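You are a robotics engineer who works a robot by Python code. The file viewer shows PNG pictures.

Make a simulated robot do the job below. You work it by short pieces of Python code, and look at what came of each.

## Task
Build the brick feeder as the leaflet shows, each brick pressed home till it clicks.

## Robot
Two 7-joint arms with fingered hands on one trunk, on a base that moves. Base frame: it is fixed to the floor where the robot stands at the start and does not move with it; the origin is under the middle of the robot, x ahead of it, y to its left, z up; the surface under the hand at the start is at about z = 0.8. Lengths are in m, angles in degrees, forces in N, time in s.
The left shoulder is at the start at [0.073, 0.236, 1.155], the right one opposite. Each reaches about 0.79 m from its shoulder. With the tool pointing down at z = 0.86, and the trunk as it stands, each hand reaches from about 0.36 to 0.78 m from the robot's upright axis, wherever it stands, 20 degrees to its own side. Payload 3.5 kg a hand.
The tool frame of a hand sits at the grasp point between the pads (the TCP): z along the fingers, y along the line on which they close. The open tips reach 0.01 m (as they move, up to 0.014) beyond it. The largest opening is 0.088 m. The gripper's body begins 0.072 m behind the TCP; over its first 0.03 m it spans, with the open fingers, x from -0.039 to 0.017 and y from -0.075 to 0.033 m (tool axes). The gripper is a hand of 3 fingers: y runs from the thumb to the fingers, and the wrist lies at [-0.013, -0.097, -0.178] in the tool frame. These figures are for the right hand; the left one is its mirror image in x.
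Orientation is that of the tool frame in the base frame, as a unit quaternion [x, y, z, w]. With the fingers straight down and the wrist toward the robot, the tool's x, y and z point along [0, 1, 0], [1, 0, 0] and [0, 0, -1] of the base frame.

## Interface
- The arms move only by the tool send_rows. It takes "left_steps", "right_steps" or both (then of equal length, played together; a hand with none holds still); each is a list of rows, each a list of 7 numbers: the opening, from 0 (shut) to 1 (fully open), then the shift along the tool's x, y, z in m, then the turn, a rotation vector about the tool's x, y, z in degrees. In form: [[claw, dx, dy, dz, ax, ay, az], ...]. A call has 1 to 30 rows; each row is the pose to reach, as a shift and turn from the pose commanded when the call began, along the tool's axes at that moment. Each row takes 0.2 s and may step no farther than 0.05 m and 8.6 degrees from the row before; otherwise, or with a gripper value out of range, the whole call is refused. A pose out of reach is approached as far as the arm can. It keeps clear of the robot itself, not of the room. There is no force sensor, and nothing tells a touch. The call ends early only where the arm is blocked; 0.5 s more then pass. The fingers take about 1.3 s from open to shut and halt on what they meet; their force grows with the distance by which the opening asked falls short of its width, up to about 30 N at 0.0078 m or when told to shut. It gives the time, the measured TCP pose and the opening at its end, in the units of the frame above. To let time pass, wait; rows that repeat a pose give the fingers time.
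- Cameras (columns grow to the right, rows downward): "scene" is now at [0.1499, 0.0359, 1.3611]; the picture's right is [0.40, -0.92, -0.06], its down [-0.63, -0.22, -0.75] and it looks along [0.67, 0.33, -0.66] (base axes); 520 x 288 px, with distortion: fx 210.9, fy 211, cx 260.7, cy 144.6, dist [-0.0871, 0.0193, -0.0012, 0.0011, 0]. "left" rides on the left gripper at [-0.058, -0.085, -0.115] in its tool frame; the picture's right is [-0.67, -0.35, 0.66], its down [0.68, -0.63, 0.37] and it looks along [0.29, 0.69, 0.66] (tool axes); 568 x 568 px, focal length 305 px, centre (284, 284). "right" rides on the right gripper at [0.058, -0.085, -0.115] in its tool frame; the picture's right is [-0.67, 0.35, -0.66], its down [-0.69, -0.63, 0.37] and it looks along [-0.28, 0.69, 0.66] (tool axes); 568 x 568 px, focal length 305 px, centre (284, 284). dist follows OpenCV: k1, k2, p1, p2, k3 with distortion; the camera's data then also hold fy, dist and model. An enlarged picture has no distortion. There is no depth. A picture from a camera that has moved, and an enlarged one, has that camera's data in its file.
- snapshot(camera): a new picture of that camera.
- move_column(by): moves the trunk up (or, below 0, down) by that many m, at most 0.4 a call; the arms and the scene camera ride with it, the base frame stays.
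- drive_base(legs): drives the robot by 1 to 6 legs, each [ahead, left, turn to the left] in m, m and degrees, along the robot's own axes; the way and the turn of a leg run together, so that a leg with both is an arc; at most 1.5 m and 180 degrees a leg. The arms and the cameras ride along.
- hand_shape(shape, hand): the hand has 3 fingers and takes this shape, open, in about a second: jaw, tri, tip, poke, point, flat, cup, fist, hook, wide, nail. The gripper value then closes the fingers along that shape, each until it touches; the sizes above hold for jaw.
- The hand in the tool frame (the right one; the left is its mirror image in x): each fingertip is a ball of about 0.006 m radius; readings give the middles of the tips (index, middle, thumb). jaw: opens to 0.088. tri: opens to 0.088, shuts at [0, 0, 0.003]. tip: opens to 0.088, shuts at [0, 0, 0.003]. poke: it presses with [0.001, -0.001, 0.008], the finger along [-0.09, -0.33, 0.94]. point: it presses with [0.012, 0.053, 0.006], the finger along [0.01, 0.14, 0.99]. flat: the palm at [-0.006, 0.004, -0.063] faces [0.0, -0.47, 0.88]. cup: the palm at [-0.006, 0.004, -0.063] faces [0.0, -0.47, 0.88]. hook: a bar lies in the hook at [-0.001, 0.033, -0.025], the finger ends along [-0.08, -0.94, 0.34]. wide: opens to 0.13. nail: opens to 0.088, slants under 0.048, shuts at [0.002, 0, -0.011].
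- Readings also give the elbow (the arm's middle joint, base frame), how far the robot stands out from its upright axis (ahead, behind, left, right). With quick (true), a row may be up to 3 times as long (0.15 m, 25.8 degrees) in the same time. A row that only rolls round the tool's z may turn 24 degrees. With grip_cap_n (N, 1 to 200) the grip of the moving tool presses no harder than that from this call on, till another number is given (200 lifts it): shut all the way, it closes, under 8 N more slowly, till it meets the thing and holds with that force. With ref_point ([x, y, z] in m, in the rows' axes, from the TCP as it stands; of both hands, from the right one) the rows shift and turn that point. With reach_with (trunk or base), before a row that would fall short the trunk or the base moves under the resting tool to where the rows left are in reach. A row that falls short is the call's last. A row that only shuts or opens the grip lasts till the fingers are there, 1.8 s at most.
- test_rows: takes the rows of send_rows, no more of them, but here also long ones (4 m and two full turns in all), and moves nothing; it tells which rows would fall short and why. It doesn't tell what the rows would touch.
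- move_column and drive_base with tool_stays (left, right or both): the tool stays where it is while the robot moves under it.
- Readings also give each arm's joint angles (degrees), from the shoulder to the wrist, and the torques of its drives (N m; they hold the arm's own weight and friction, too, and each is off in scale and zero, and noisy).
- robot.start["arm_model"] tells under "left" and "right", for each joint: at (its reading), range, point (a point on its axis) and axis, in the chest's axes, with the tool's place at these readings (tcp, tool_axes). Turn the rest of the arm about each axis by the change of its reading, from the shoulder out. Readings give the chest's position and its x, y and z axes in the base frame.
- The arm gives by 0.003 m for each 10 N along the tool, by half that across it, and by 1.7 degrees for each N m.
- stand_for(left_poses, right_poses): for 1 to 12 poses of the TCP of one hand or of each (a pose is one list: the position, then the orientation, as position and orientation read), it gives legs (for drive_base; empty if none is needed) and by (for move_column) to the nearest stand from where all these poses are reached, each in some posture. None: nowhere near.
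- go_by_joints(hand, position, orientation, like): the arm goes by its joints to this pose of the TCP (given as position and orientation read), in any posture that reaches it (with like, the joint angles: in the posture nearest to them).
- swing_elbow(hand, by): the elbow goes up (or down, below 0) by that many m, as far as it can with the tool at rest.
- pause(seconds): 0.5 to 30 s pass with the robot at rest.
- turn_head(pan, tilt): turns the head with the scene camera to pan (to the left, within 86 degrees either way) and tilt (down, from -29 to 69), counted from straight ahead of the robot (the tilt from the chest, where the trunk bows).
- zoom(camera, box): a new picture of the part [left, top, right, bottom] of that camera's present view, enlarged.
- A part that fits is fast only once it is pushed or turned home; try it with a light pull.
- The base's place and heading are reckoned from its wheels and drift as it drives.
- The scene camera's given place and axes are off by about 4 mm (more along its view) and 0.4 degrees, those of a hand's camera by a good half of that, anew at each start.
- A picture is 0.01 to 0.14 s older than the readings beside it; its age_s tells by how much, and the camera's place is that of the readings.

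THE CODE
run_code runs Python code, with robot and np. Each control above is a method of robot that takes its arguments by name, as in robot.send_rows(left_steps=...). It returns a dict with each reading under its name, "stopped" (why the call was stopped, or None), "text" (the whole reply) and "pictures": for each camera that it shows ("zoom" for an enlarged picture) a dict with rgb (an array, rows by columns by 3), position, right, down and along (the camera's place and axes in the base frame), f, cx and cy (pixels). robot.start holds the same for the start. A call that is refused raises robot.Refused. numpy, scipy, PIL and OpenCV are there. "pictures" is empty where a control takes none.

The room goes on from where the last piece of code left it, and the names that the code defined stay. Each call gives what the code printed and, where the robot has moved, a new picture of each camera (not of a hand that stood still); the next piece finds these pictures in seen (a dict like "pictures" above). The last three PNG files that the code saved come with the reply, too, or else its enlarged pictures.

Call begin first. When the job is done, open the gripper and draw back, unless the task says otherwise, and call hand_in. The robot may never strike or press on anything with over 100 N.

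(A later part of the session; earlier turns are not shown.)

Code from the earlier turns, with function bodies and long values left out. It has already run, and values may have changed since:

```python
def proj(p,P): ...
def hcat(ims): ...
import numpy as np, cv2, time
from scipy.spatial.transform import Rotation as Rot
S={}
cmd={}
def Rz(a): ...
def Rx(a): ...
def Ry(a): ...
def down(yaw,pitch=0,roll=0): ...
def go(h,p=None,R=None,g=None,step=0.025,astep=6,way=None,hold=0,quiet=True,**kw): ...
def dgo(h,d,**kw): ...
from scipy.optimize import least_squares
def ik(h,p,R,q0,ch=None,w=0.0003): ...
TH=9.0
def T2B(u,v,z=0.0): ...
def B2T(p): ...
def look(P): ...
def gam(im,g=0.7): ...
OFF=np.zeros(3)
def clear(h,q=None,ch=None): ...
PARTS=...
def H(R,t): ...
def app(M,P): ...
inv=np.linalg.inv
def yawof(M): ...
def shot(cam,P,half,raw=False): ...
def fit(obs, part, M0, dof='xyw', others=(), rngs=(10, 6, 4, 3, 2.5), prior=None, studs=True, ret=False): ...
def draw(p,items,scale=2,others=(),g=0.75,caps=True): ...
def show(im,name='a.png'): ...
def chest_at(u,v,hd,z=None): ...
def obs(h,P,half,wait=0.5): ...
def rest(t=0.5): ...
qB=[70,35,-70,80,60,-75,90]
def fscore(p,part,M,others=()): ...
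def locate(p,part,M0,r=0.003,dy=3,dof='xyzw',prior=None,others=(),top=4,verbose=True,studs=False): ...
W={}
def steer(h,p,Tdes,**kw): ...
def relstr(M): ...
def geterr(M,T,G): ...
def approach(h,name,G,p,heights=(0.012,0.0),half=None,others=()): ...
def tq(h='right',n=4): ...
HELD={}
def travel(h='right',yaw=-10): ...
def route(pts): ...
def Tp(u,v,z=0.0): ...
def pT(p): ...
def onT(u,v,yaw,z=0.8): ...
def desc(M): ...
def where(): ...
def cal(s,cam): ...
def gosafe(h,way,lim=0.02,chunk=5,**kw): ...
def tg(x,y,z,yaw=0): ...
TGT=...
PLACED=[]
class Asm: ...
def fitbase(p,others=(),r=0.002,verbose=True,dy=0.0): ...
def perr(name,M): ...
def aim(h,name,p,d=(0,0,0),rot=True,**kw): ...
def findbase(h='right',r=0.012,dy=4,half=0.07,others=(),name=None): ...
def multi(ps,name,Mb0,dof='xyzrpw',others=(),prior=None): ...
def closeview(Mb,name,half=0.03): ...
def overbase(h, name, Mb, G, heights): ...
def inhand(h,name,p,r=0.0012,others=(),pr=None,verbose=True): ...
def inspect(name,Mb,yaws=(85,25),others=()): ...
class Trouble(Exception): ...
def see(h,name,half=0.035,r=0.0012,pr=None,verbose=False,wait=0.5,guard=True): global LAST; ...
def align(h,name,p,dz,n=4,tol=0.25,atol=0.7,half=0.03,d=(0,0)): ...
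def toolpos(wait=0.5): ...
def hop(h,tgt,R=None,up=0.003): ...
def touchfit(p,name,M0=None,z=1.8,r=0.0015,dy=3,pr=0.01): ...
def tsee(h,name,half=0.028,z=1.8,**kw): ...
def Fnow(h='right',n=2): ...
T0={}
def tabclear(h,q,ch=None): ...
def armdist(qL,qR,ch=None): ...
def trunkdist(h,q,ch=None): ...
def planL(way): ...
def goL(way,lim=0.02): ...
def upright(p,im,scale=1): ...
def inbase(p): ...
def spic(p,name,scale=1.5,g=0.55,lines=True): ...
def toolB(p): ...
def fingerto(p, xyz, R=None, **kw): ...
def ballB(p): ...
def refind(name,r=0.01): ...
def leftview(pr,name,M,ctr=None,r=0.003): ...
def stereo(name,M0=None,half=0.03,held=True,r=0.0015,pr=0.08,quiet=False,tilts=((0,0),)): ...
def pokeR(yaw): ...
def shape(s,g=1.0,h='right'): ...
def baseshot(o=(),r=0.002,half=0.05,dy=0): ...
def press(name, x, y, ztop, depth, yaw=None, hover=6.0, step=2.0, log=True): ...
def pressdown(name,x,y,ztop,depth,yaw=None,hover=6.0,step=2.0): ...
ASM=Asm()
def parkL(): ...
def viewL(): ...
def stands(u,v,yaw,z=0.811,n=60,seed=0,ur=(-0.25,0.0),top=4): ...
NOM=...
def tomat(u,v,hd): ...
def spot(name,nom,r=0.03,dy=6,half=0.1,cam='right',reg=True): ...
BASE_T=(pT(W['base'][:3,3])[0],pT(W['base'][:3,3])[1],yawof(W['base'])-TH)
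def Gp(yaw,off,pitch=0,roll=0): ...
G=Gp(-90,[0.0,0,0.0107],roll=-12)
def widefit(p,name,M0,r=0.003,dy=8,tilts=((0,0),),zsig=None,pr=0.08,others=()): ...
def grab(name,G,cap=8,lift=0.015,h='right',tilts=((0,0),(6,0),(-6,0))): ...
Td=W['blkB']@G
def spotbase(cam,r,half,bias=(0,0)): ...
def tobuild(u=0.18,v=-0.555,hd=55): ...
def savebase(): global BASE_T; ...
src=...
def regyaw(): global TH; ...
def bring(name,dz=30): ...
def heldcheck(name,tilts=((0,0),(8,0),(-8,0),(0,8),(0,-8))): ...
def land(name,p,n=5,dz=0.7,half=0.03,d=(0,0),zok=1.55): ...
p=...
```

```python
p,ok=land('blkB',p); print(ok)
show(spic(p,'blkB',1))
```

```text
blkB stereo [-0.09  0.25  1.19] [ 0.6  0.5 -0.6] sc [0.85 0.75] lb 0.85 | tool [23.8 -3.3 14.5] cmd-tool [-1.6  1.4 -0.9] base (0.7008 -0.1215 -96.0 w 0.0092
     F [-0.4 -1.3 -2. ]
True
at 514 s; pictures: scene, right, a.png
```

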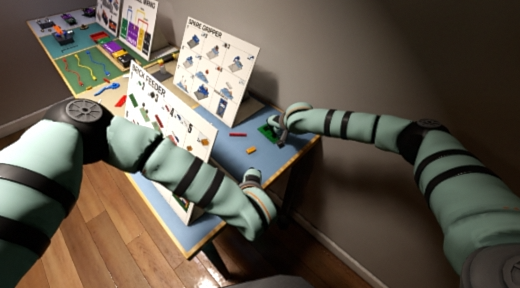

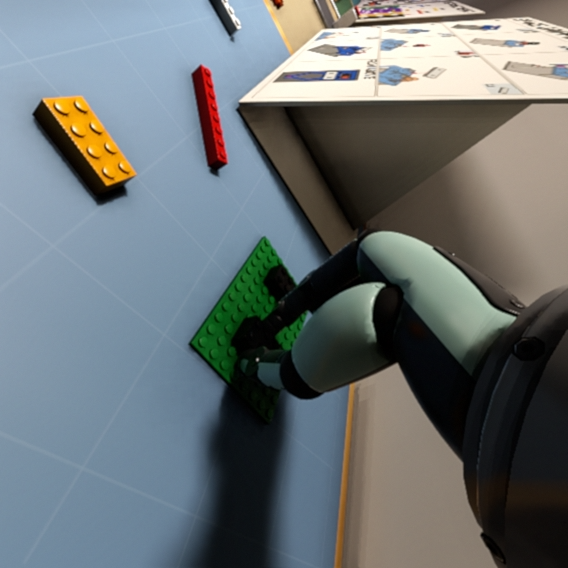

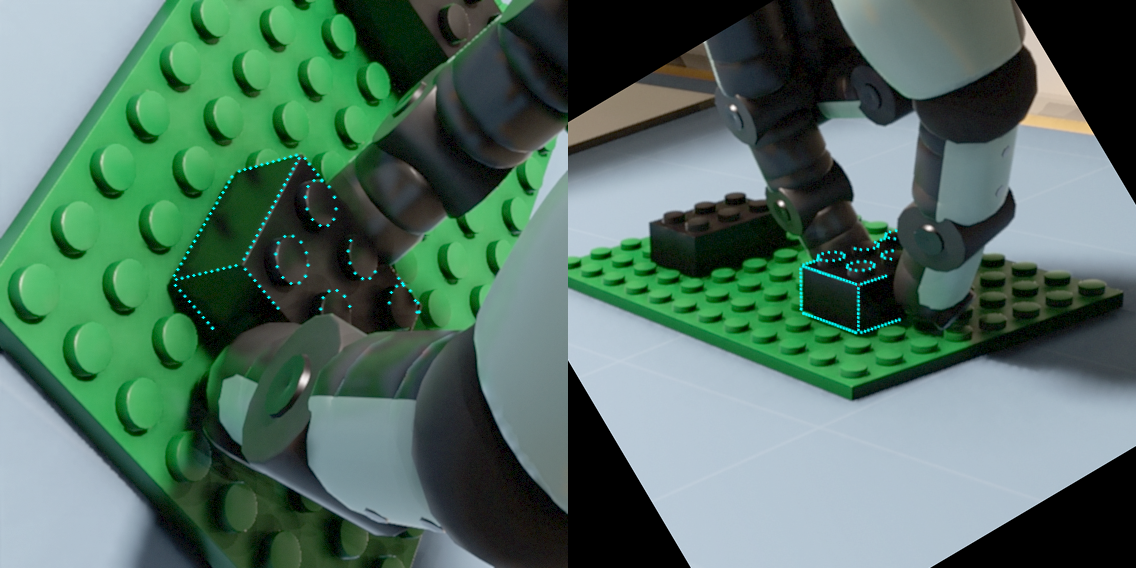

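```python
src=r'''
TIL=((0,0),(0,-5),(0,5),(4,0),(-4,0))
def check(name,dz=0.6,tilts=((0,0),),half=None,r=0.0015):
    refind(name); return stereo(name,M0=W['base']@tg(0,0,dz)@TGT[name],held=False,tilts=tilts,half=half or max(0.03,PARTS[name].a+0.012),r=r)
def refind(name,r=0.009):
    p=obs('right',W['base'][:3,3]*0.5+0.5*(W['base']@TGT[name])[:3,3],0.06); o=[(PARTS[name],W['base']@TGT[name])]
    W['base']=locate(p,ASM,W['base'],r=r,dy=3,prior=dict(z=0.001),top=5,others=o,verbose=False); s=fscore(p,ASM,W['base'],[(PARTS[name],W['base']@TGT[name])])
    if s<0.65: print('refind score',round(s,2),desc(W['base']))
def topoke(x,y,z,yaw=None):
    shape('poke'); R=pokeR(yawof(W['base'])+180 if yaw is None else yaw)
    return gosafe('right',[(app(W['base'],np.array([x,y,z])/1000.),R)])
'''
open('lib31.py','w').write(src); exec(src)
go('right',g=0.25,hold=1); dgo('right',[0,0,0.025],step=0.008)
p=check('blkB',1.2); e,a=perr('blkB',p['M'])
if e[2]<1.55 and np.hypot(e[0],e[1])<0.5:
    topoke(24,-4,40); press('blkB',24,-4,14.5,17); dgo('right',[0,0,0.012])
    p=check('blkB',0.3,TIL)
show(spic(p,'blkB',1))
```

```text
blkB stereo [-0.08  0.3   1.13] [ 0.8  0.3 -0.4] sc [0.86 0.74] lb 0.85 | tool [18.1 -2.7 39. ] cmd-tool [-2.4  2.   0.2] base (0.7002 -0.1277 -95.5 w 0.0197
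plan q [ 63.  55. -78.  78.  60. -11.  35.] err 0.0 {'SG': (0.109, 'palm'), 'wall': (0.049, 'wrist')}
arrived q [61.1, 55.6, -74.5, 79.2, 60.8, -13.2, 32.3] {'SG': (0.13, 'palm'), 'wall': (0.048, 'wrist')}
right at [ 0.6992 -0.0323  0.8277] err mm [ 2.6 -2.3 -1.1] deg [-0.35 -0.08 -0.14] w 0.0002 elbow [0.7562, -0.4443, 1.086]
right at [ 0.6986 -0.0315  0.8204] err mm [ 1.4 -3.  13.8] deg [ 0.57  0.08 -0.28] w 0.0002 elbow [0.7512, -0.4332, 1.0822]
press (24, -4) depth 17 F [  0.3   4.9 -28.6] tip [ 2.7 -0.2  1.5] sb 0.76
blkB stereo [-0.39  0.23  0.48] [ 0.  -5.3 -0. ] sc [0.84 0.69] lb 0.87 | tool [24.5 -3.2 41.3] cmd-tool [-1.4  1.6  0.1] base (0.7003 -0.1265 -95.5 w 0.0002
at 528 s; pictures: scene, right, a.png
```

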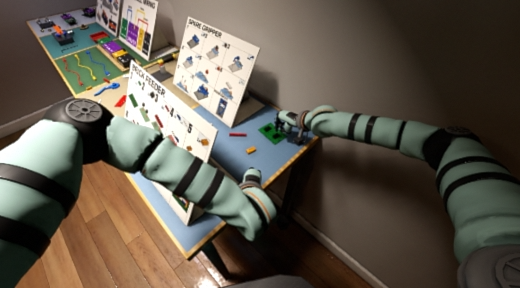

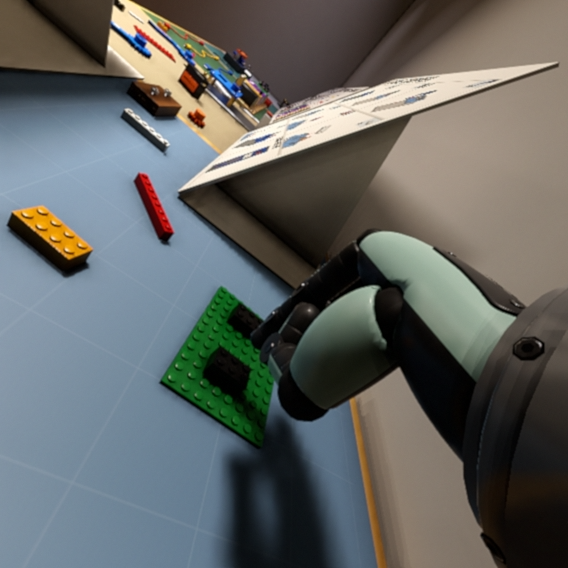

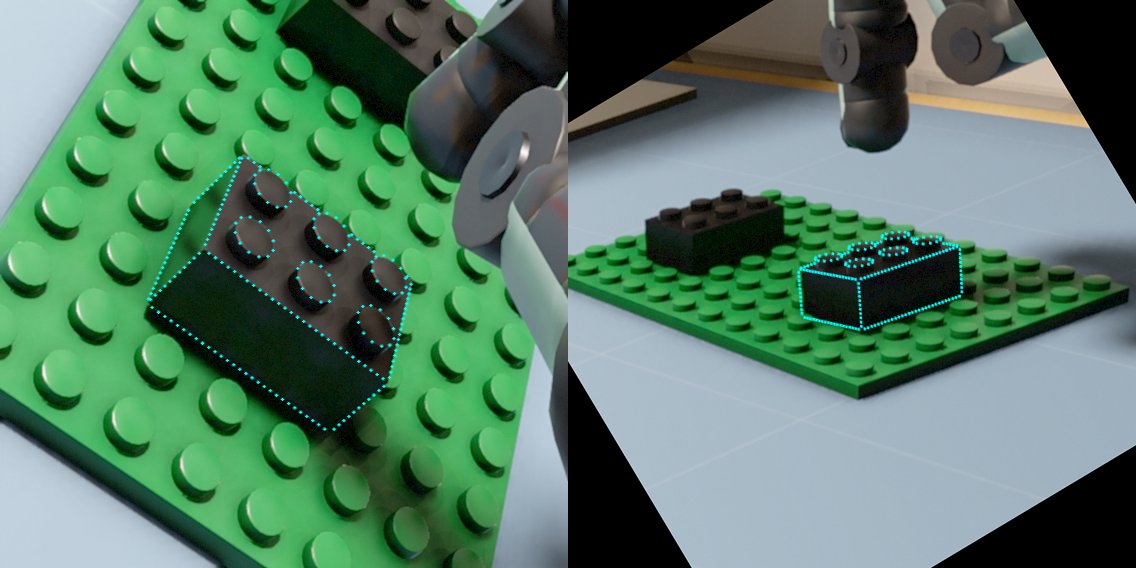

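```python
press('blkB',28.5,-4,14.5,16); dgo('right',[0,0,0.012])
p=check('blkB',0.2,TIL)
show(spic(p,'blkB',1))
```

```text
right at [ 0.6993 -0.0328  0.8196] err mm [ 0.  -0.1 12.3] deg [1.03 0.21 0.04] w 0.0002 elbow [0.7533, -0.4395, 1.0825]
press (28.5, -4) depth 16 F [ -3.    1.  -25.4] tip [3.5 1.2 1.8] sb 0.75
blkB stereo [-0.14  0.15  0.05] [0.1 0.2 0. ] sc [0.85 0.77] lb 0.87 | tool [21.2 -0.7 41.3] cmd-tool [-0.8  2.7  0.8] base (0.6983 -0.1349 -95.6 w 0.0002
at 535 s; pictures: scene, right, a.png
```

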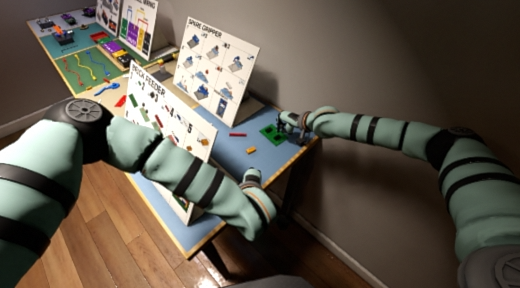

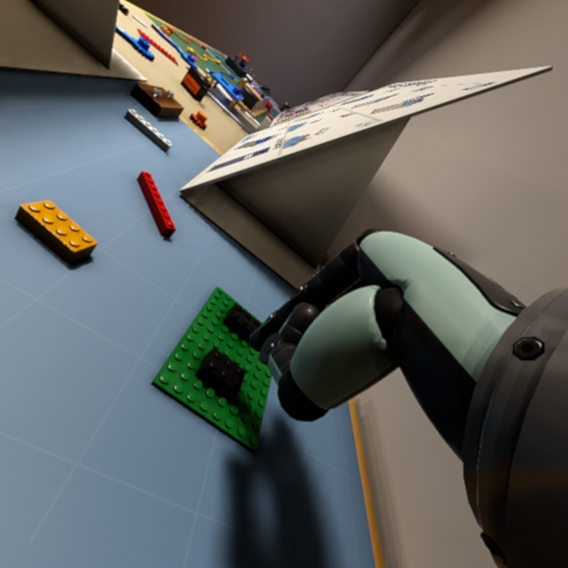

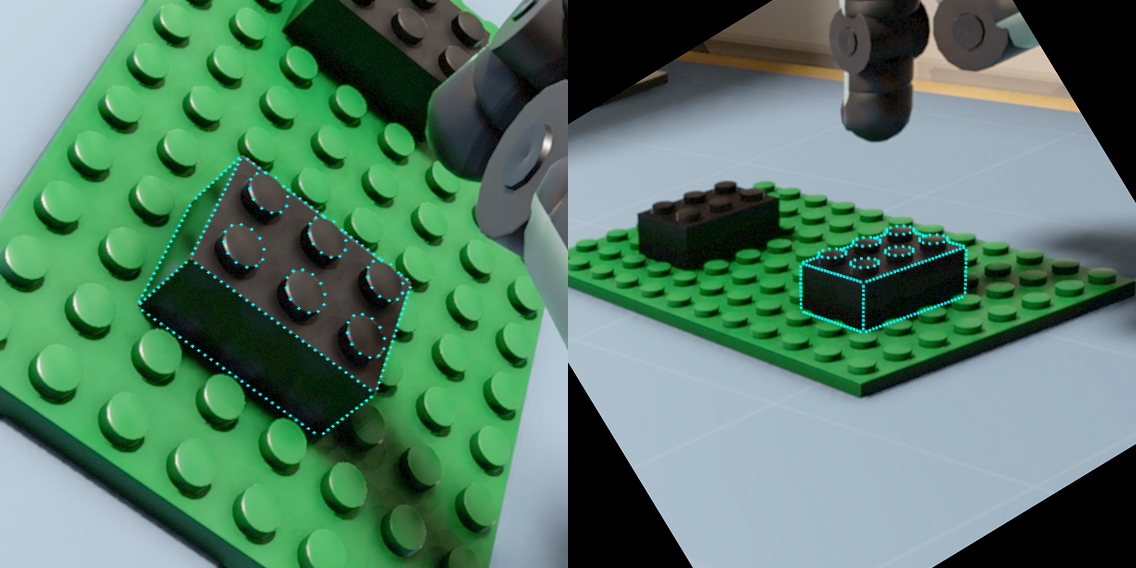

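```python
press('blkB',24.5,-4,13.5,16); dgo('right',[0,0,0.012])
p=check('blkB',0.0)
PLACED.append('blkB'); ASM=Asm(); savebase()
def leave(sh='tip',g=0.32):
    P=cmd['right'][0].copy(); P[2]=0.93
    ok=gosafe('right',[(P,None),(Tp(0.67,-0.17,0.96),down(TH+60))]); shape(sh); go('right',g=g,hold=1,grip_cap_n=8)
    return ok and parkL() and gosafe('right',[(Tp(0.64,-0.2,1.12),down(TH+55))]) and travel()
print(leave('nail',0.5))
stands(0.371,0.472,-52.5,z=0.797)
for st_ in[(0.18,-0.555,55),(0.21,-0.56,55),(0.22,-0.57,50)]:
    ch=chest_at(*st_)
    for yw in(-6,84):
        q,e=ik('right',Tp(0.698,-0.135,0.81),down(TH+yw),qB,ch); print(st_,yw,np.round(q),round(e,3),clear('right',q,ch))
show(np.zeros((8,8,3),np.uint8))
```

```text
right at [ 0.7004 -0.0393  0.8205] err mm [ 1.5 -3.1 15.5] deg [1.09 0.48 0.15] w 0.0002 elbow [0.7502, -0.4441, 1.0827]
press (24.5, -4) depth 16 F [ -0.5   6.7 -29.8] tip [ 2.2 -0.9  1.6] sb 0.75
blkB stereo [-0.34  0.19 -0.12] [ 0.3  0.3 -0.1] sc [0.85 0.78] lb 0.87 | tool [27.8 -2.  38.9] cmd-tool [-0.7  1.3 -1.1] base (0.6994 -0.1306 -95.4 w 0.0002
BASE_T [  0.6994  -0.1306 -95.4453]
plan q [ 81.  58. -76.  95.  76. -70.  80.] err 0.0 {'SG': (0.126, 'palm'), 'wall': (0.049, 'wrist'), 'BF': (0.125, 'cam')}
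arrived q [81.6, 59.8, -75.4, 96.5, 77.0, -70.5, 80.1] {'SG': (0.131, 'palm'), 'wall': (0.059, 'upper'), 'BF': (0.126, 'cam')}
ikerr 0.000 leaf 0.091 table 0.091 arm 0.074 trunk 0.001 margin 8 [ 94. 113. -49. 128. 137. -90.  58.]
left arrived [87.9, 113.3, -41.5, 127.8, 139.3, -90.9, 58.2] [0.15  0.393 0.36 ]
plan q [100.  67. -73. 103. 101. -91.  90.] err 0.0 {'BF': (0.127, 'cam'), 'SG': (0.129, 'fing'), 'wall': (0.071, 'upper')}
arrived q [99.5, 67.3, -71.7, 104.5, 101.2, -91.8, 90.6] {'wall': (0.073, 'upper')}
plan q [ 117.   65.  -79.  119.  116. -107.  124.] err 0.0 {'wall': (0.084, 'upper'), 'BF': (0.146, 'thumb')}
True
(array([-0.12,  0.94, -8.3 ]), 48, array([ 53.,  62., -66.,  85.,  58., -79., 117.]), {})
(array([ -0.1 ,   0.93, -14.8 ]), 46, array([ 58.,  56., -70.,  87.,  57., -82., 119.]), {})
(array([ -0.14,   0.89, -28.87]), 45, array([ 72.,  23., -75.,  54.,  58., -76., 105.]), {})
(array([ -0.14,   0.89, -12.5 ]), 45, array([ 60.,  50., -70.,  79.,  59., -85., 120.]), {})
(0.18, -0.555, 55) -6 [  72.   20.  -64.   43.   64. -101.  135.] 0.0 {'BF': (0.121, 'wrist'), 'SG': (0.06, 'cam'), 'wall': (0.073, 'fing')}
(0.18, -0.555, 55) 84 [ 61.  40. -59.  62.  80. -48.  16.] 0.0 {'SG': (0.089, 'palm'), 'wall': (0.055, 'wrist')}
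(0.21, -0.56, 55) -6 [  70.   17.  -61.   47.   63. -107.  139.] 0.0 {'BF': (0.121, 'wrist'), 'SG': (0.06, 'cam'), 'wall': (0.073, 'fing')}
(0.21, -0.56, 55) 84 [ 61.  40. -61.  67.  75. -49.  25.] 0.0 {'SG': (0.089, 'palm'), 'wall': (0.055, 'wrist')}
(0.22, -0.57, 50) -6 [ 79.   1. -68.  20.  63. -92. 127.] 0.0 {'BF': (0.115, 'fore'), 'SG': (0.06, 'cam'), 'wall': (0.073, 'fing')}
(0.22, -0.57, 50) 84 [ 67.  30. -64.  57.  78. -48.  20.] 0.0 {'SG': (0.089, 'palm'), 'wall': (0.055, 'wrist')}
at 564 s; pictures: scene, right, left, a.png
```

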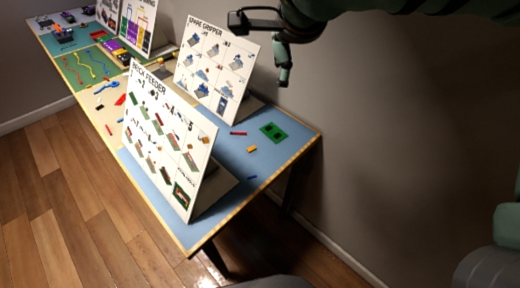

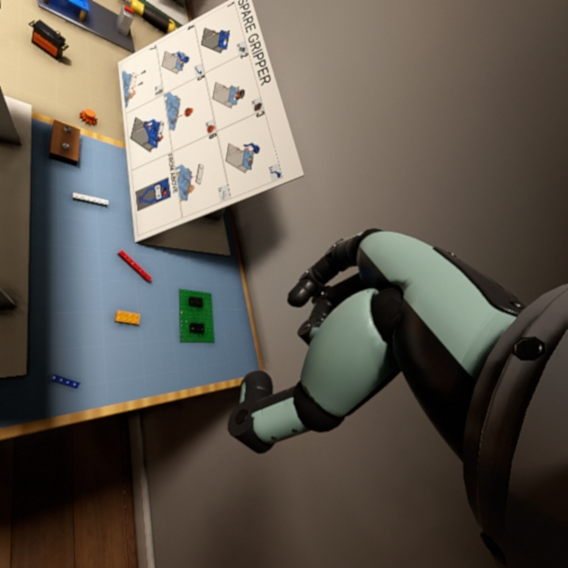

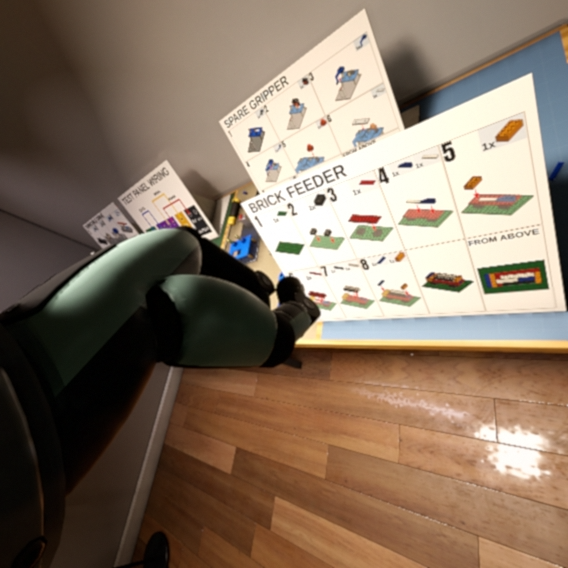

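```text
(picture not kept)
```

```python
tomat(-0.12,0.88,-18)
gosafe('right',[(Tp(0.36,0.50,1.05),down(TH-45))])
p=spot('plate',NOM['plate'],r=0.03,dy=3,half=0.12)
G=Gp(-90,[0,0,-0.003]); Td=W['plate']@G
gosafe('right',[(Td[:3,3]+[0,0,0.035],Td[:3,:3])])
p=obs('right',W['plate'][:3,3],0.052); W['plate']=locate(p,PARTS['plate'],W['plate'],r=0.004,dy=1.5)
p=approach('right','plate',G,p,heights=(0.012,0.004))
print(S['right_fingertips'],S['right_grip_width'])
show(draw(p,[(PARTS['plate'],W['plate'])],1.5))
```

```text
base T [-0.1574 -0.5369] 55.7 None
base T [-0.1633 -0.5442] 4.5 None
base T [-0.1587  0.8995] -20.5 None
base T [-0.1281  0.8995] -18.1 None
plan q [ 99.  63. -84. 101.  95. -97. 119.] err 0.0 {}
arrived q [99.7, 63.3, -84.0, 101.6, 95.4, -97.8, 119.6] {}
plate T(0.3799 0.4489 0.8000) yawT 36.17 pitch 0.00 roll 0.00 {'n': 819, 'inl': 784, 'rms': 0.58, 'sig': array([0.07, 0.07, 0.15])} [0.94, 0.94, 0.94, 0.94, 0.67]
OFF [ 0.0007 -0.005   0.    ]
plan q [ 78.  49. -91.  80.  69. -78. 123.] err 0.0 {}
arrived q [77.4, 49.7, -90.0, 81.0, 68.3, -78.2, 123.6] {}
plate T(0.3712 0.4716 0.8003) yawT 35.97 pitch 0.00 roll 0.00 {'n': 595, 'inl': 542, 'rms': 0.71, 'sig': array([0.07, 0.14, 0.23, 0.1 ])} [0.84, 0.84, 0.84, 0.59]
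plate T(0.3707 0.4720 0.8006) yawT 36.18 pitch 0.00 roll 0.00 {'n': 552, 'inl': 497, 'rms': 0.62, 'sig': array([0.08, 0.14, 0.2 , 0.12])} [0.82, 0.82, 0.82]
  dz 0.012 err mm [ 0.08 -0.25 11.03] deg [-0.03  0.1  -0.27] {}
plate T(0.3708 0.4716 0.8006) yawT 36.17 pitch 0.00 roll 0.00 {'n': 538, 'inl': 494, 'rms': 0.62, 'sig': array([0.08, 0.14, 0.19, 0.13])} [0.79, 0.79, 0.79]
  dz 0.004 err mm [-0.34 -0.61  4.09] deg [-0.04 -0.03 -0.29] {}
[[0.0007, 0.0281, -0.0111], [-0.0071, -0.0036, -0.0393], [-0.0003, -0.0293, -0.0106]] 0.0448
at 590 s; pictures: scene, right, left, a.png
```

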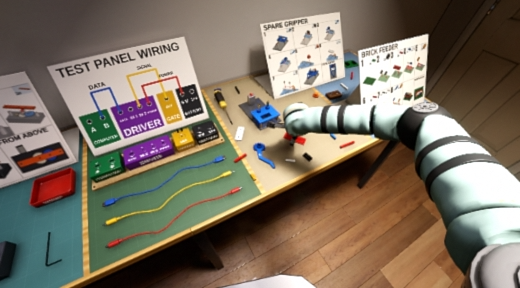

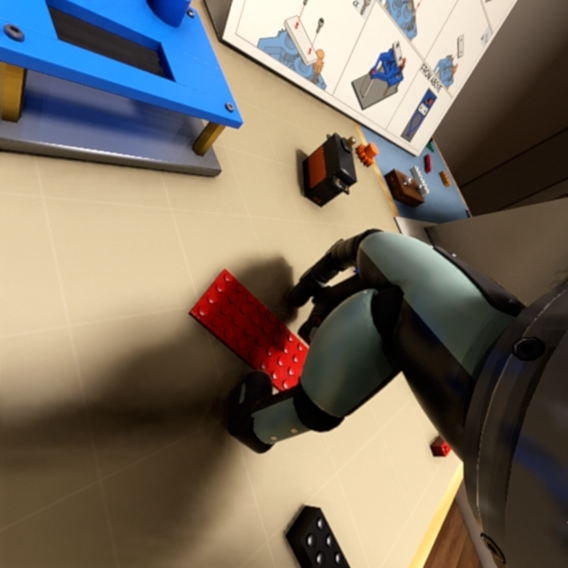

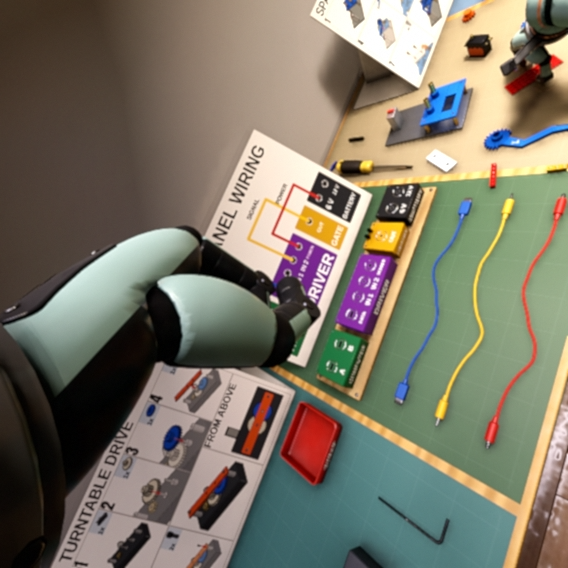

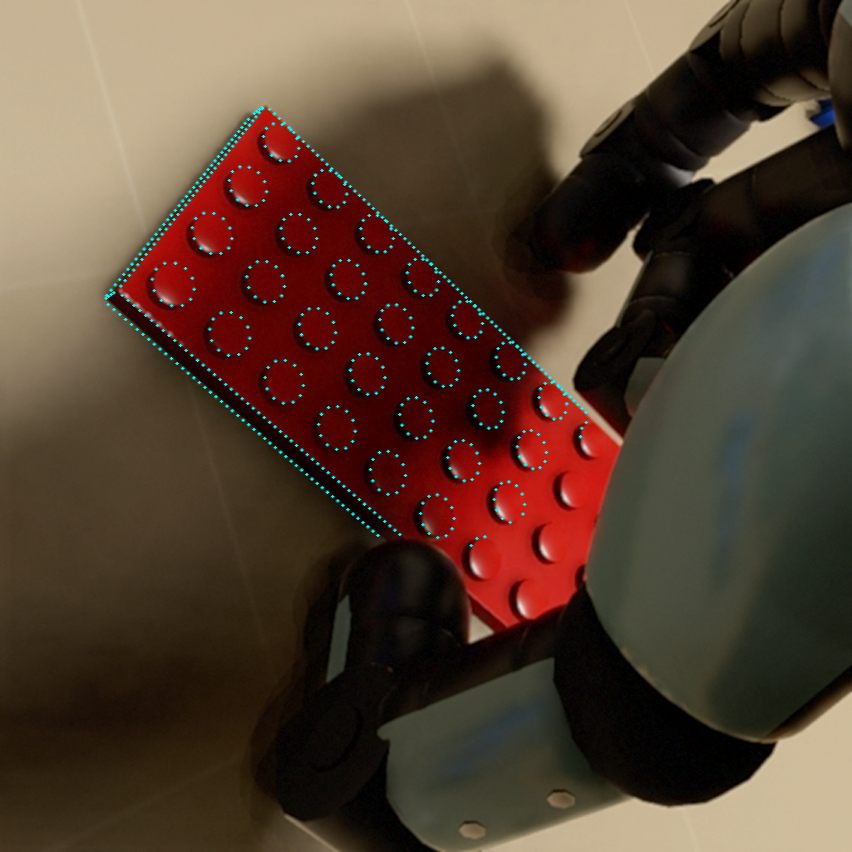

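```python
src=r'''
def touchdown(p,name,G,first=0.0015,Fmin=1.3,n=6,h='right'):
    T0[h]=tq(h,3); Td=W[name]@G; Td[2,3]+=first; steer(h,p,Td)
    for i in range(n):
        F=Fnow(h,2); z=S[h+'_position'][2]; print('   z %.4f cmd %.4f'%(z,cmd[h][0][2]),F,S[h+'_fingertips'][0],S[h+'_fingertips'][2])
        if F[2]<-Fmin: return True
        dgo(h,[0,0,-0.0012])
    return False
'''
open('lib32.py','w').write(src); exec(src)
print(touchdown(p,'plate',G))
p=obs('right',W['plate'][:3,3],0.052); W['plate']=locate(p,PARTS['plate'],W['plate'],r=0.002,dy=1); print(relstr(geterr(W['plate'],p['tool'],G)))
p,s=grab('plate',G,cap=5,lift=0.016,tilts=((0,0),(4,0),(-4,0)))
```

```text
z 0.7985 cmd 0.7983 [-0.2 -0.   0.2] [0.0007, 0.0281, -0.0111] [-0.0003, -0.0293, -0.0106]
   z 0.7978 cmd 0.7971 [-0.   0.   0.2] [0.0007, 0.0281, -0.0111] [-0.0003, -0.0293, -0.0106]
   z 0.7967 cmd 0.7959 [ 0.2 -0.   0. ] [0.0007, 0.0281, -0.0111] [-0.0003, -0.0293, -0.0106]
   z 0.7961 cmd 0.7947 [-0.4 -0.4  0.2] [0.0007, 0.0281, -0.0111] [-0.0003, -0.0293, -0.0106]
   z 0.7957 cmd 0.7935 [-0.6  0.1 -2.2] [0.0007, 0.0281, -0.0111] [0.0005, -0.029, -0.0118]
True
plate T(0.3718 0.4715 0.8006) yawT 36.29 pitch 0.00 roll 0.00 {'n': 508, 'inl': 464, 'rms': 0.65, 'sig': array([0.09, 0.16, 0.2 , 0.14])} [0.77, 0.77, 0.77, 0.77]
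mm [ 0.37 -0.94 -1.64] deg [-0.12  0.06  0.07]
closed w 0.0266 sc 0.79 mm [-0.11  5.13  2.04] deg [ 0.06 -0.03  1.17] tips in part [[2.0, -20.7, 4.6], [1.2, 20.4, 6.5]]
lifted w 0.0259 sc 0.76 mm [0.16 4.67 2.04] deg [0.86 9.6  1.45]
at 602 s; pictures: scene, right, a.png
```

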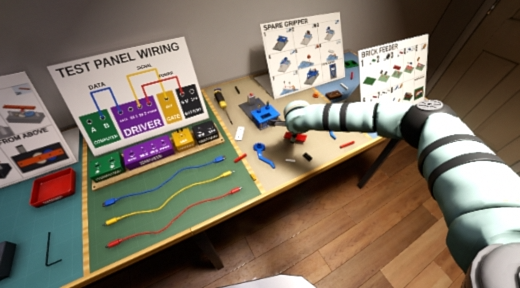

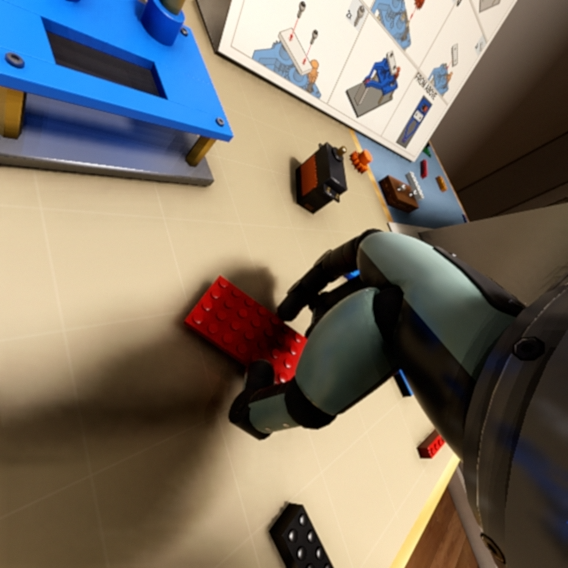

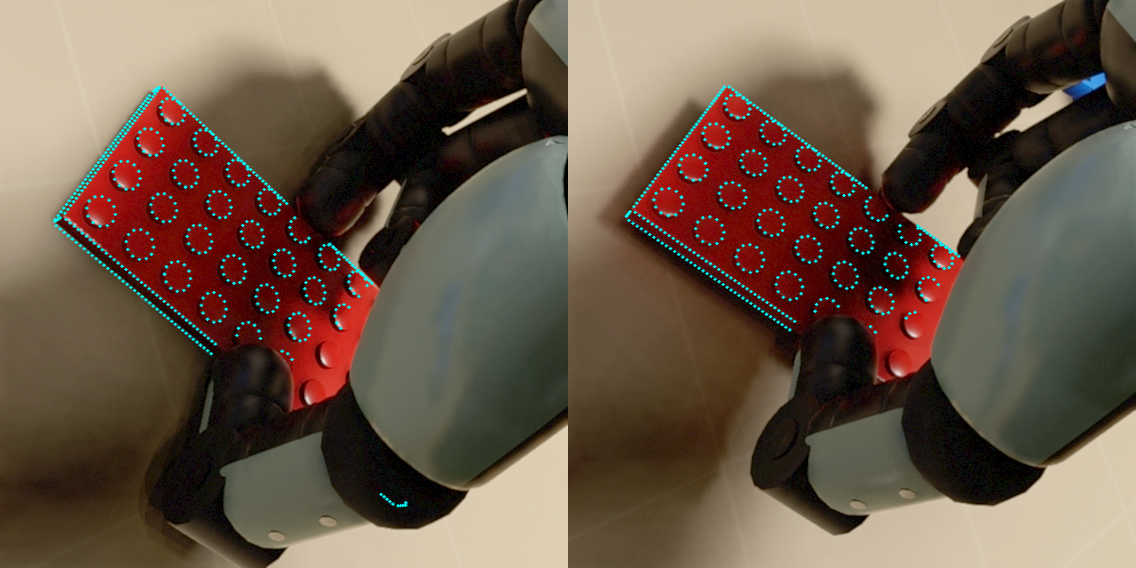

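```python
def heldcheck(name,tilts=((0,0),(8,0),(-8,0),(0,8),(0,-8)),zsig=None):
    h='right'; part=PARTS[name]
    p=obs(h,app(H(cmd[h][1],cmd[h][0]),HELD[h][:3,3]),max(0.025,part.a+0.012)); H0=HELD[h].copy()
    M,s=widefit(p,name,p['tool']@HELD[h],r=0.0025,dy=5,tilts=tilts,zsig=zsig); HELD[h]=inv(p['tool'])@M; W[name]=M; print('held sc %.2f'%s,desc(M),'w',p['w']); return p,s
p,s=heldcheck('plate',tilts=((0,0),(0,6),(0,-6)),zsig=0.002); i1=draw(p,[(PARTS['plate'],W['plate'])],1)
dgo('right',[0,0,0.03],step=0.008); rest(2)
p,s=heldcheck('plate',tilts=((0,0),(0,8),(0,-8),(0,16)),zsig=0.002); print(app(inv(HELD['right']),p['tips'][[0,2]])*1000)
sc=shot('left',W['plate'][:3,3],0.06)
show(hcat([i1,draw(p,[(PARTS['plate'],W['plate'])],1),upright(sc,gam(sc['rgb']))]))
```

```text
held sc 0.79 T(0.3687 0.4745 0.8156) yawT 37.20 pitch 10.70 roll 0.36 w 0.0259
held sc 0.79 T(0.3689 0.4753 0.8453) yawT 37.07 pitch 10.84 roll 0.61 w 0.0259
[[  1.154  -19.5785   5.8072]
 [  0.3647  19.8417   6.4695]]
at 607 s; pictures: scene, right, a.png
```

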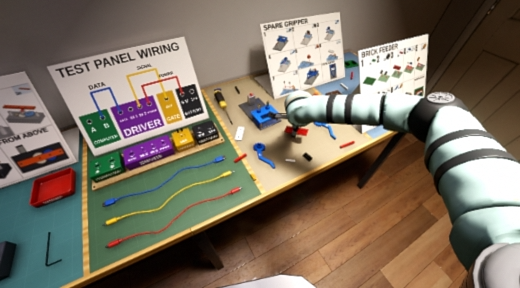

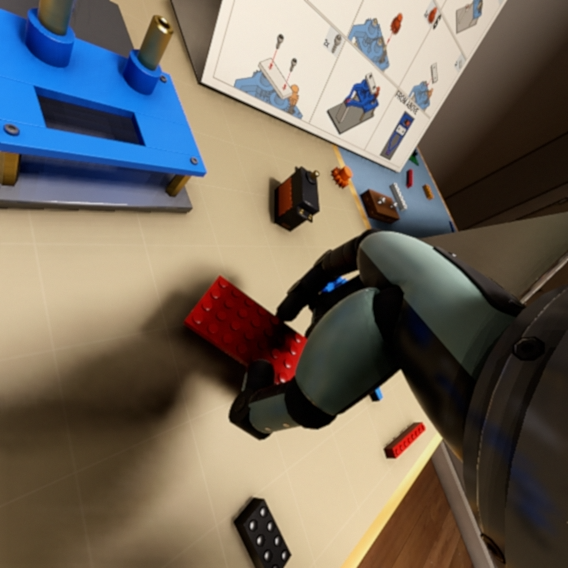

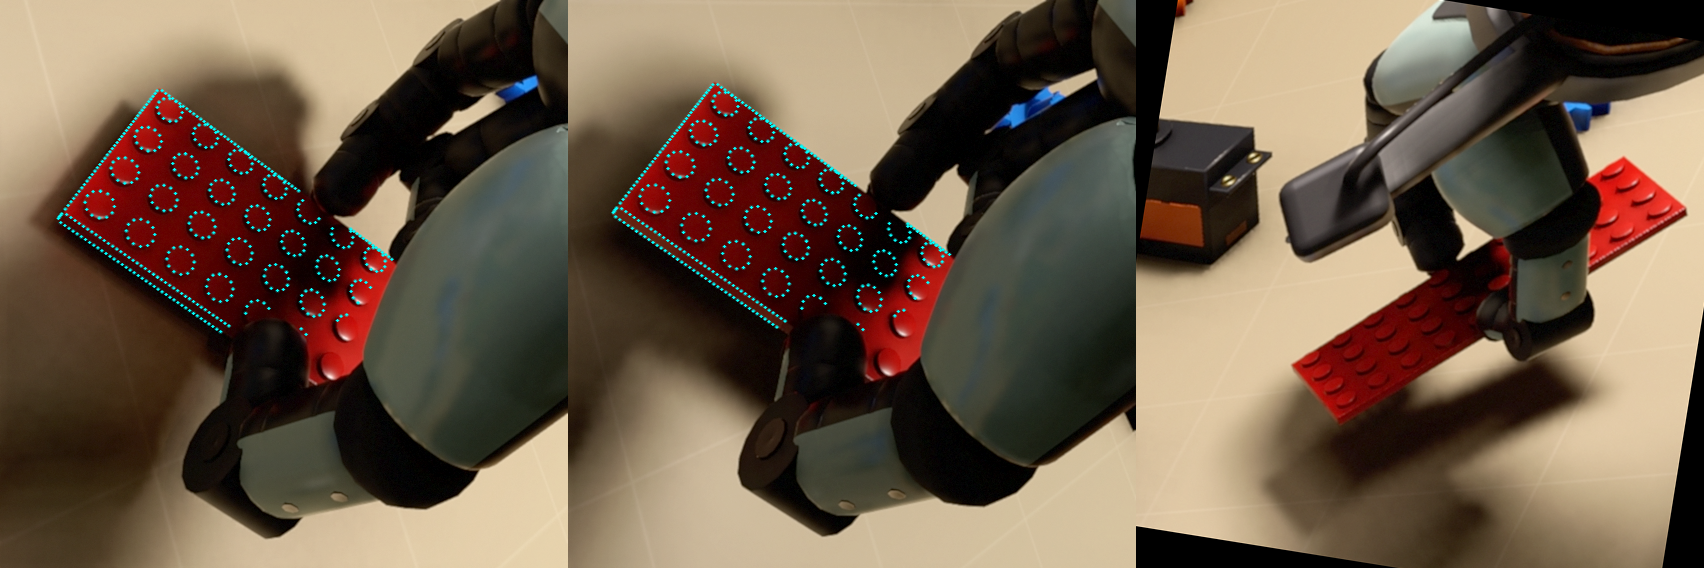

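```python
TGT['plate']=tg(0,0,12.8,180)
TH=7.3; OFF[:2]=B2T(W['plate'][:3,3])[:2]-[0.369,0.475]
if travel():
    p=tobuild(0.19,-0.555,55); regyaw(); heldcheck('plate',zsig=0.002)
    Td=W['base']@tg(0,0,30)@TGT['plate']@inv(HELD['right']); print(desc(Td))
    if bring('plate') and viewL():
        heldcheck('plate',zsig=0.002); refind('plate',0.006)
        p=stereo('plate',half=0.06); show(spic(p,'plate',1.3))
```

```text
plan q [ 115.   64.  -77.  119.  116. -109.  125.] err 0.0 {}
base T [-0.1652  0.8954] 0.5 None
base T [-0.1628 -0.5799] 57.6 None
asm T(0.6896 -0.1128 0.8000) yawT -95.09 pitch 0.00 roll 0.00 {'n': 1752, 'inl': 1467, 'rms': 0.82, 'sig': array([0.24, 0.18, 0.4 ])} [0.84, 0.84, 0.84, 0.84]
OFF [-0.0267  0.0103  0.    ] (array([-0.1361, -0.5903]), 57.5)
base T [ 0.1613 -0.5531] 54.8 None
asm T(0.7032 -0.1308 0.8000) yawT -95.63 pitch 0.00 roll 0.00 {'n': 1873, 'inl': 1350, 'rms': 0.69, 'sig': array([0.06, 0.06, 0.1 ])} [0.73, 0.72, 0.73, 0.73]
OFF [-0.0228  0.0101  0.    ] (array([ 0.184 , -0.5633]), 54.8)
TH 7.12 (array([ 0.1853, -0.5649]), np.float64(55.0))
held sc 0.86 T(0.5519 -0.2637 1.1646) yawT 138.47 pitch 7.72 roll 0.34 w 0.0256
T(0.7027 -0.1302 0.8391) yawT 80.60 pitch -7.78 roll -179.68
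plan q [ 87.  25. -98.  52.  88. -88. 149.] err 0.0 {'wall': (0.071, 'palm'), 'BF': (0.092, 'wrist'), 'SG': (0.074, 'cam')}
arrived q [87.3, 26.7, -98.2, 55.1, 87.7, -88.7, 151.1] {'wall': (0.073, 'palm'), 'BF': (0.091, 'wrist'), 'SG': (0.079, 'cam')}
ikerr 0.000 leaf 0.074 table 0.058 arm 0.054 trunk -0.002 margin 8 [  98.   16. -107.  112.   66. -106.  147.]
left at [ 0.4176 -0.2363  1.1491] err mm [ 2.4  1.8 -0.9] deg [-0.23  0.15  0.3 ] w 0.0 elbow [0.146, -0.1198, 1.3496]
left arrived [95.6, 16.8, -105.3, 112.6, 65.9, -108.6, 145.6] [0.075 0.059 0.084]
held sc 0.34 T(0.6967 -0.1347 0.8411) yawT 90.95 pitch 8.52 roll 1.73 w 0.0002
refind score 0.64 T(0.7014 -0.1307 0.8003) yawT -95.63 pitch 0.00 roll 0.00
plate stereo [ 4.81 -4.52 26.92] [-1.7 -8.6  5.2] sc [0.36 0.34] lb 0.66 | tool [ 1.6  1.1 37.6] cmd-tool [-0.3  2.3  1.4] base (0.7017 -0.1308 -95.4 w 0.0002
at 649 s; pictures: scene, right, left, a.png
```

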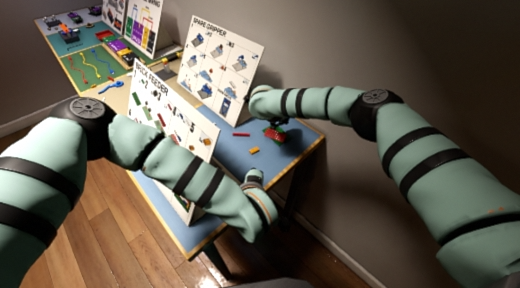

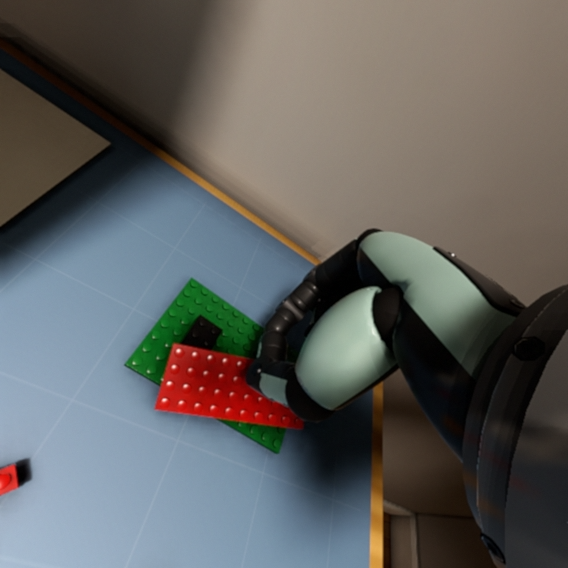

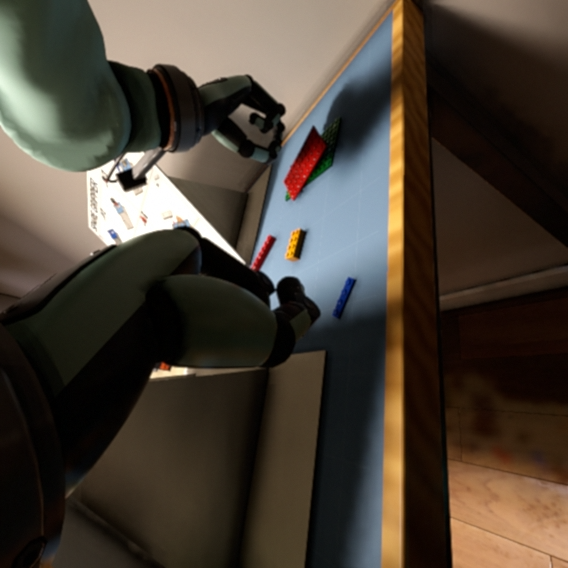

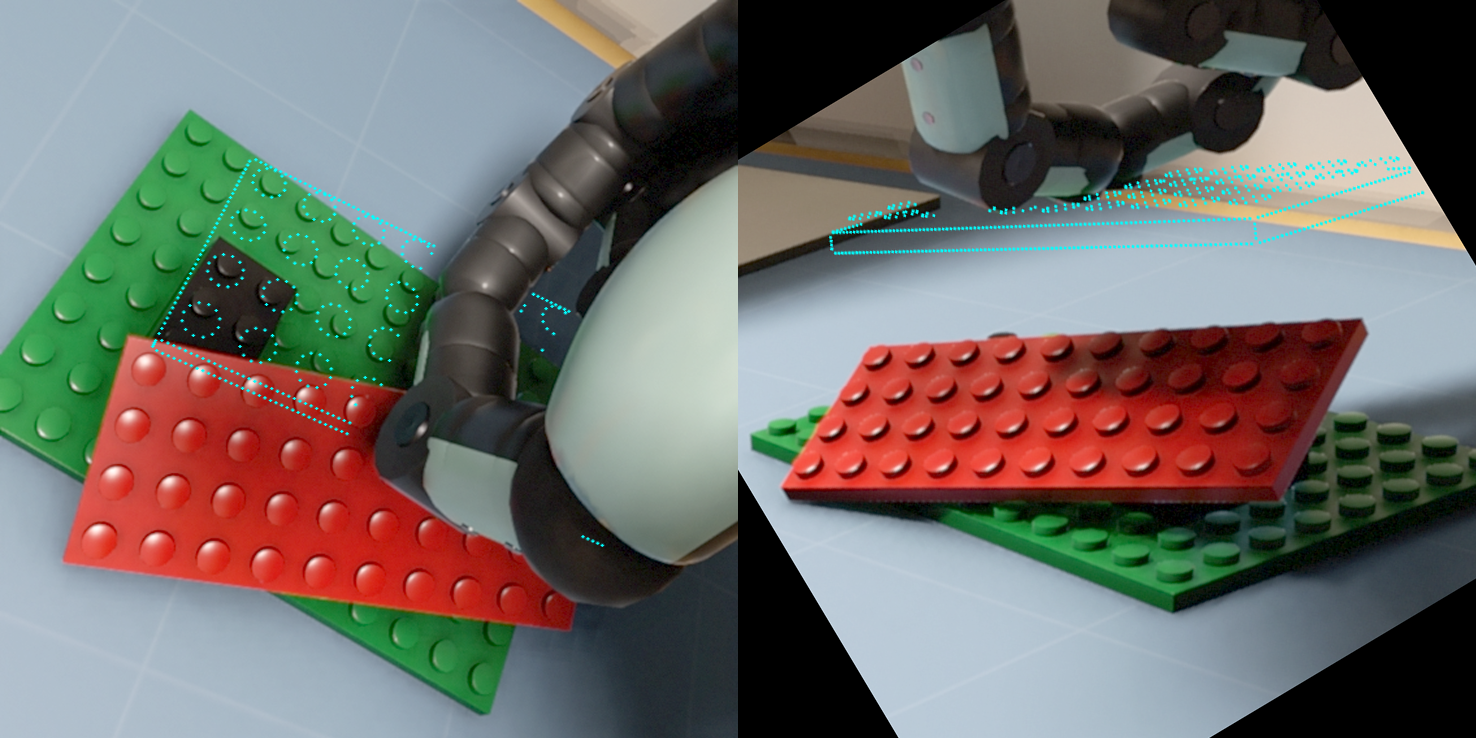

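```python
src=r'''
def pnp(p,P3,uv,M0):
    P3=np.array(P3,float); uv=np.array(uv,float)
    f=lambda x:(proj(p,app(H(Rot.from_rotvec(x[3:]).as_matrix()@M0[:3,:3],M0[:3,3]+x[:3]),P3))-uv).ravel()
    s=least_squares(f,np.zeros(6),x_scale=[1e-3]*3+[0.02]*3); print('pnp rms',np.sqrt(np.mean(s.fun**2)))
    return H(Rot.from_rotvec(s.x[3:]).as_matrix()@M0[:3,:3],M0[:3,3]+s.x[:3])
def corners(name,Mb): return np.round(app(Mb,PARTS[name].V)*1000,1)
'''
open('lib33.py','w').write(src); exec(src)
q=p['qs'][0]; a_,b_=0.0399,0.0159
P3=[(a_,-b_,.0032),(a_,b_,.0032),(-a_,b_,.0032),(0.036,-0.012,.0049),(0.036,0.012,.0049),(-0.036,0.012,.0049),(0.004,-0.004,0.0049)]
uv=np.array([(128,337),(64,560),(572,628),(148,368),(100,540),(555,607),(347,463)])/1.3
M1=pnp(q,P3,uv,tg(0,-20,8,200)@H(Rx(-20),[0,0,0]))
Mb,info=fit(p['qs'],PARTS['plate'],M1,'xyzrpw',rngs=(8,6,4,3,2.5,2)); print(info,[fscore(x,PARTS['plate'],Mb) for x in p['qs']])
print(np.round(Mb,3)); print(corners('plate',Mb)); p['Mb']=Mb
show(spic(p,'plate',1))
```

```text
pnp rms 0.9652083759858695
{'n': 1365, 'inl': 1218, 'rms': 0.69, 'sig': array([0.04, 0.04, 0.03, 0.14, 0.07, 0.09])} [0.8346924222811907, 0.8558639484715601]
[[-0.94   0.342  0.004  0.008]
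 [-0.305 -0.832 -0.463 -0.016]
 [-0.155 -0.436  0.886  0.013]
 [ 0.     0.     0.     1.   ]]
[[ 40.    9.5  26.2]
 [-35.  -14.8  13.9]
 [-35.  -16.3  16.7]
 [ 40.    8.   29.1]
 [ 50.9 -17.   12.4]
 [-24.1 -41.3  -0. ]
 [-24.1 -42.8   2.8]
 [ 50.9 -18.5  15.2]]
at 649 s; pictures: a.png
```

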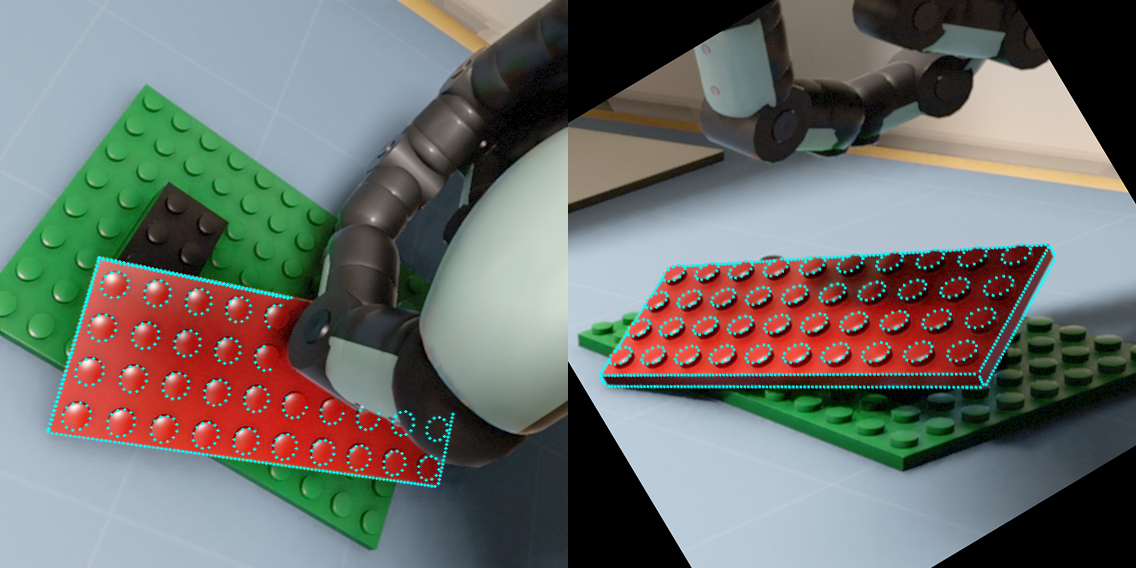

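```python
W['plate']=W['base']@Mb; PB=Mb.copy()
dgo('right',[0,0,0.03]); go('right',g=0.5,hold=1)
topoke(17,-44,55)
def baseshot2(name,Mb,r=0.004):
    return baseshot([(PARTS[name],W['base']@Mb)],r=r,half=0.06)
p=baseshot2('plate',PB); print(p['sb'],ballB(p))
fingerto(p,(18,-43,22),step=0.015); p=baseshot2('plate',PB); print(p['sb'],ballB(p))
fingerto(p,(17.5,-41,9.5)); p=baseshot2('plate',PB); print(p['sb'],ballB(p))
def track(name,Mb,half=0.06):
    p=obs('right',W['base'][:3,3]+[0,0,0.012],half); fitbase(p,[(PARTS[name],W['base']@Mb)],r=0.003,verbose=False); p['B']=W['base'].copy()
    pl=leftview(p,name,W['base']@Mb,ctr=W['base'][:3,3]+[0,0,0.012]); p['qs']=[inbase(p),inbase(pl)]
    Mb,info=fit(p['qs'],PARTS[name],Mb,'xyzrpw',rngs=(14,10,8,6,4,3,2.5,2)); p['Mb']=Mb; p['M']=W['base']@Mb; W[name]=p['M']; p['sc']=[fscore(x,PARTS[name],Mb) for x in p['qs']]
    print(name,np.round(Mb[:3,3]*1000,1),np.round(Rot.from_matrix(Mb[:3,:3]).as_euler('ZYX',degrees=True),1),np.round(p['sc'],2),'base',desc(W['base'])[:34],'ball',np.round(ballB(p),1)); return p
p=track('plate',PB)
show(spic(p,'plate',1))
```

```text
plan q [  81.   53. -101.   86.    6.  -15.  106.] err 0.0 {'BF': (0.102, 'wrist'), 'SG': (0.112, 'palm'), 'wall': (0.071, 'upper')}
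arrived q [80.5, 54.1, -100.0, 86.8, 6.1, -15.0, 105.4] {'BF': (0.103, 'wrist'), 'SG': (0.116, 'palm'), 'wall': (0.07, 'upper')}
0.6712536531975758 [ 17.3489 -46.3686  53.5815]
0.7119195241578763 [ 19.8632 -44.567   20.8597]
0.6912833465670223 [ 17.75   -41.1221   9.0187]
plate [  8.7 -16.4  13.7] [-162.4    9.   -27.1] [0.42 0.66] base T(0.7024 -0.1312 0.8005) yawT -95. ball [ 17.6 -41.1   8.9]
at 662 s; pictures: scene, right, a.png
```

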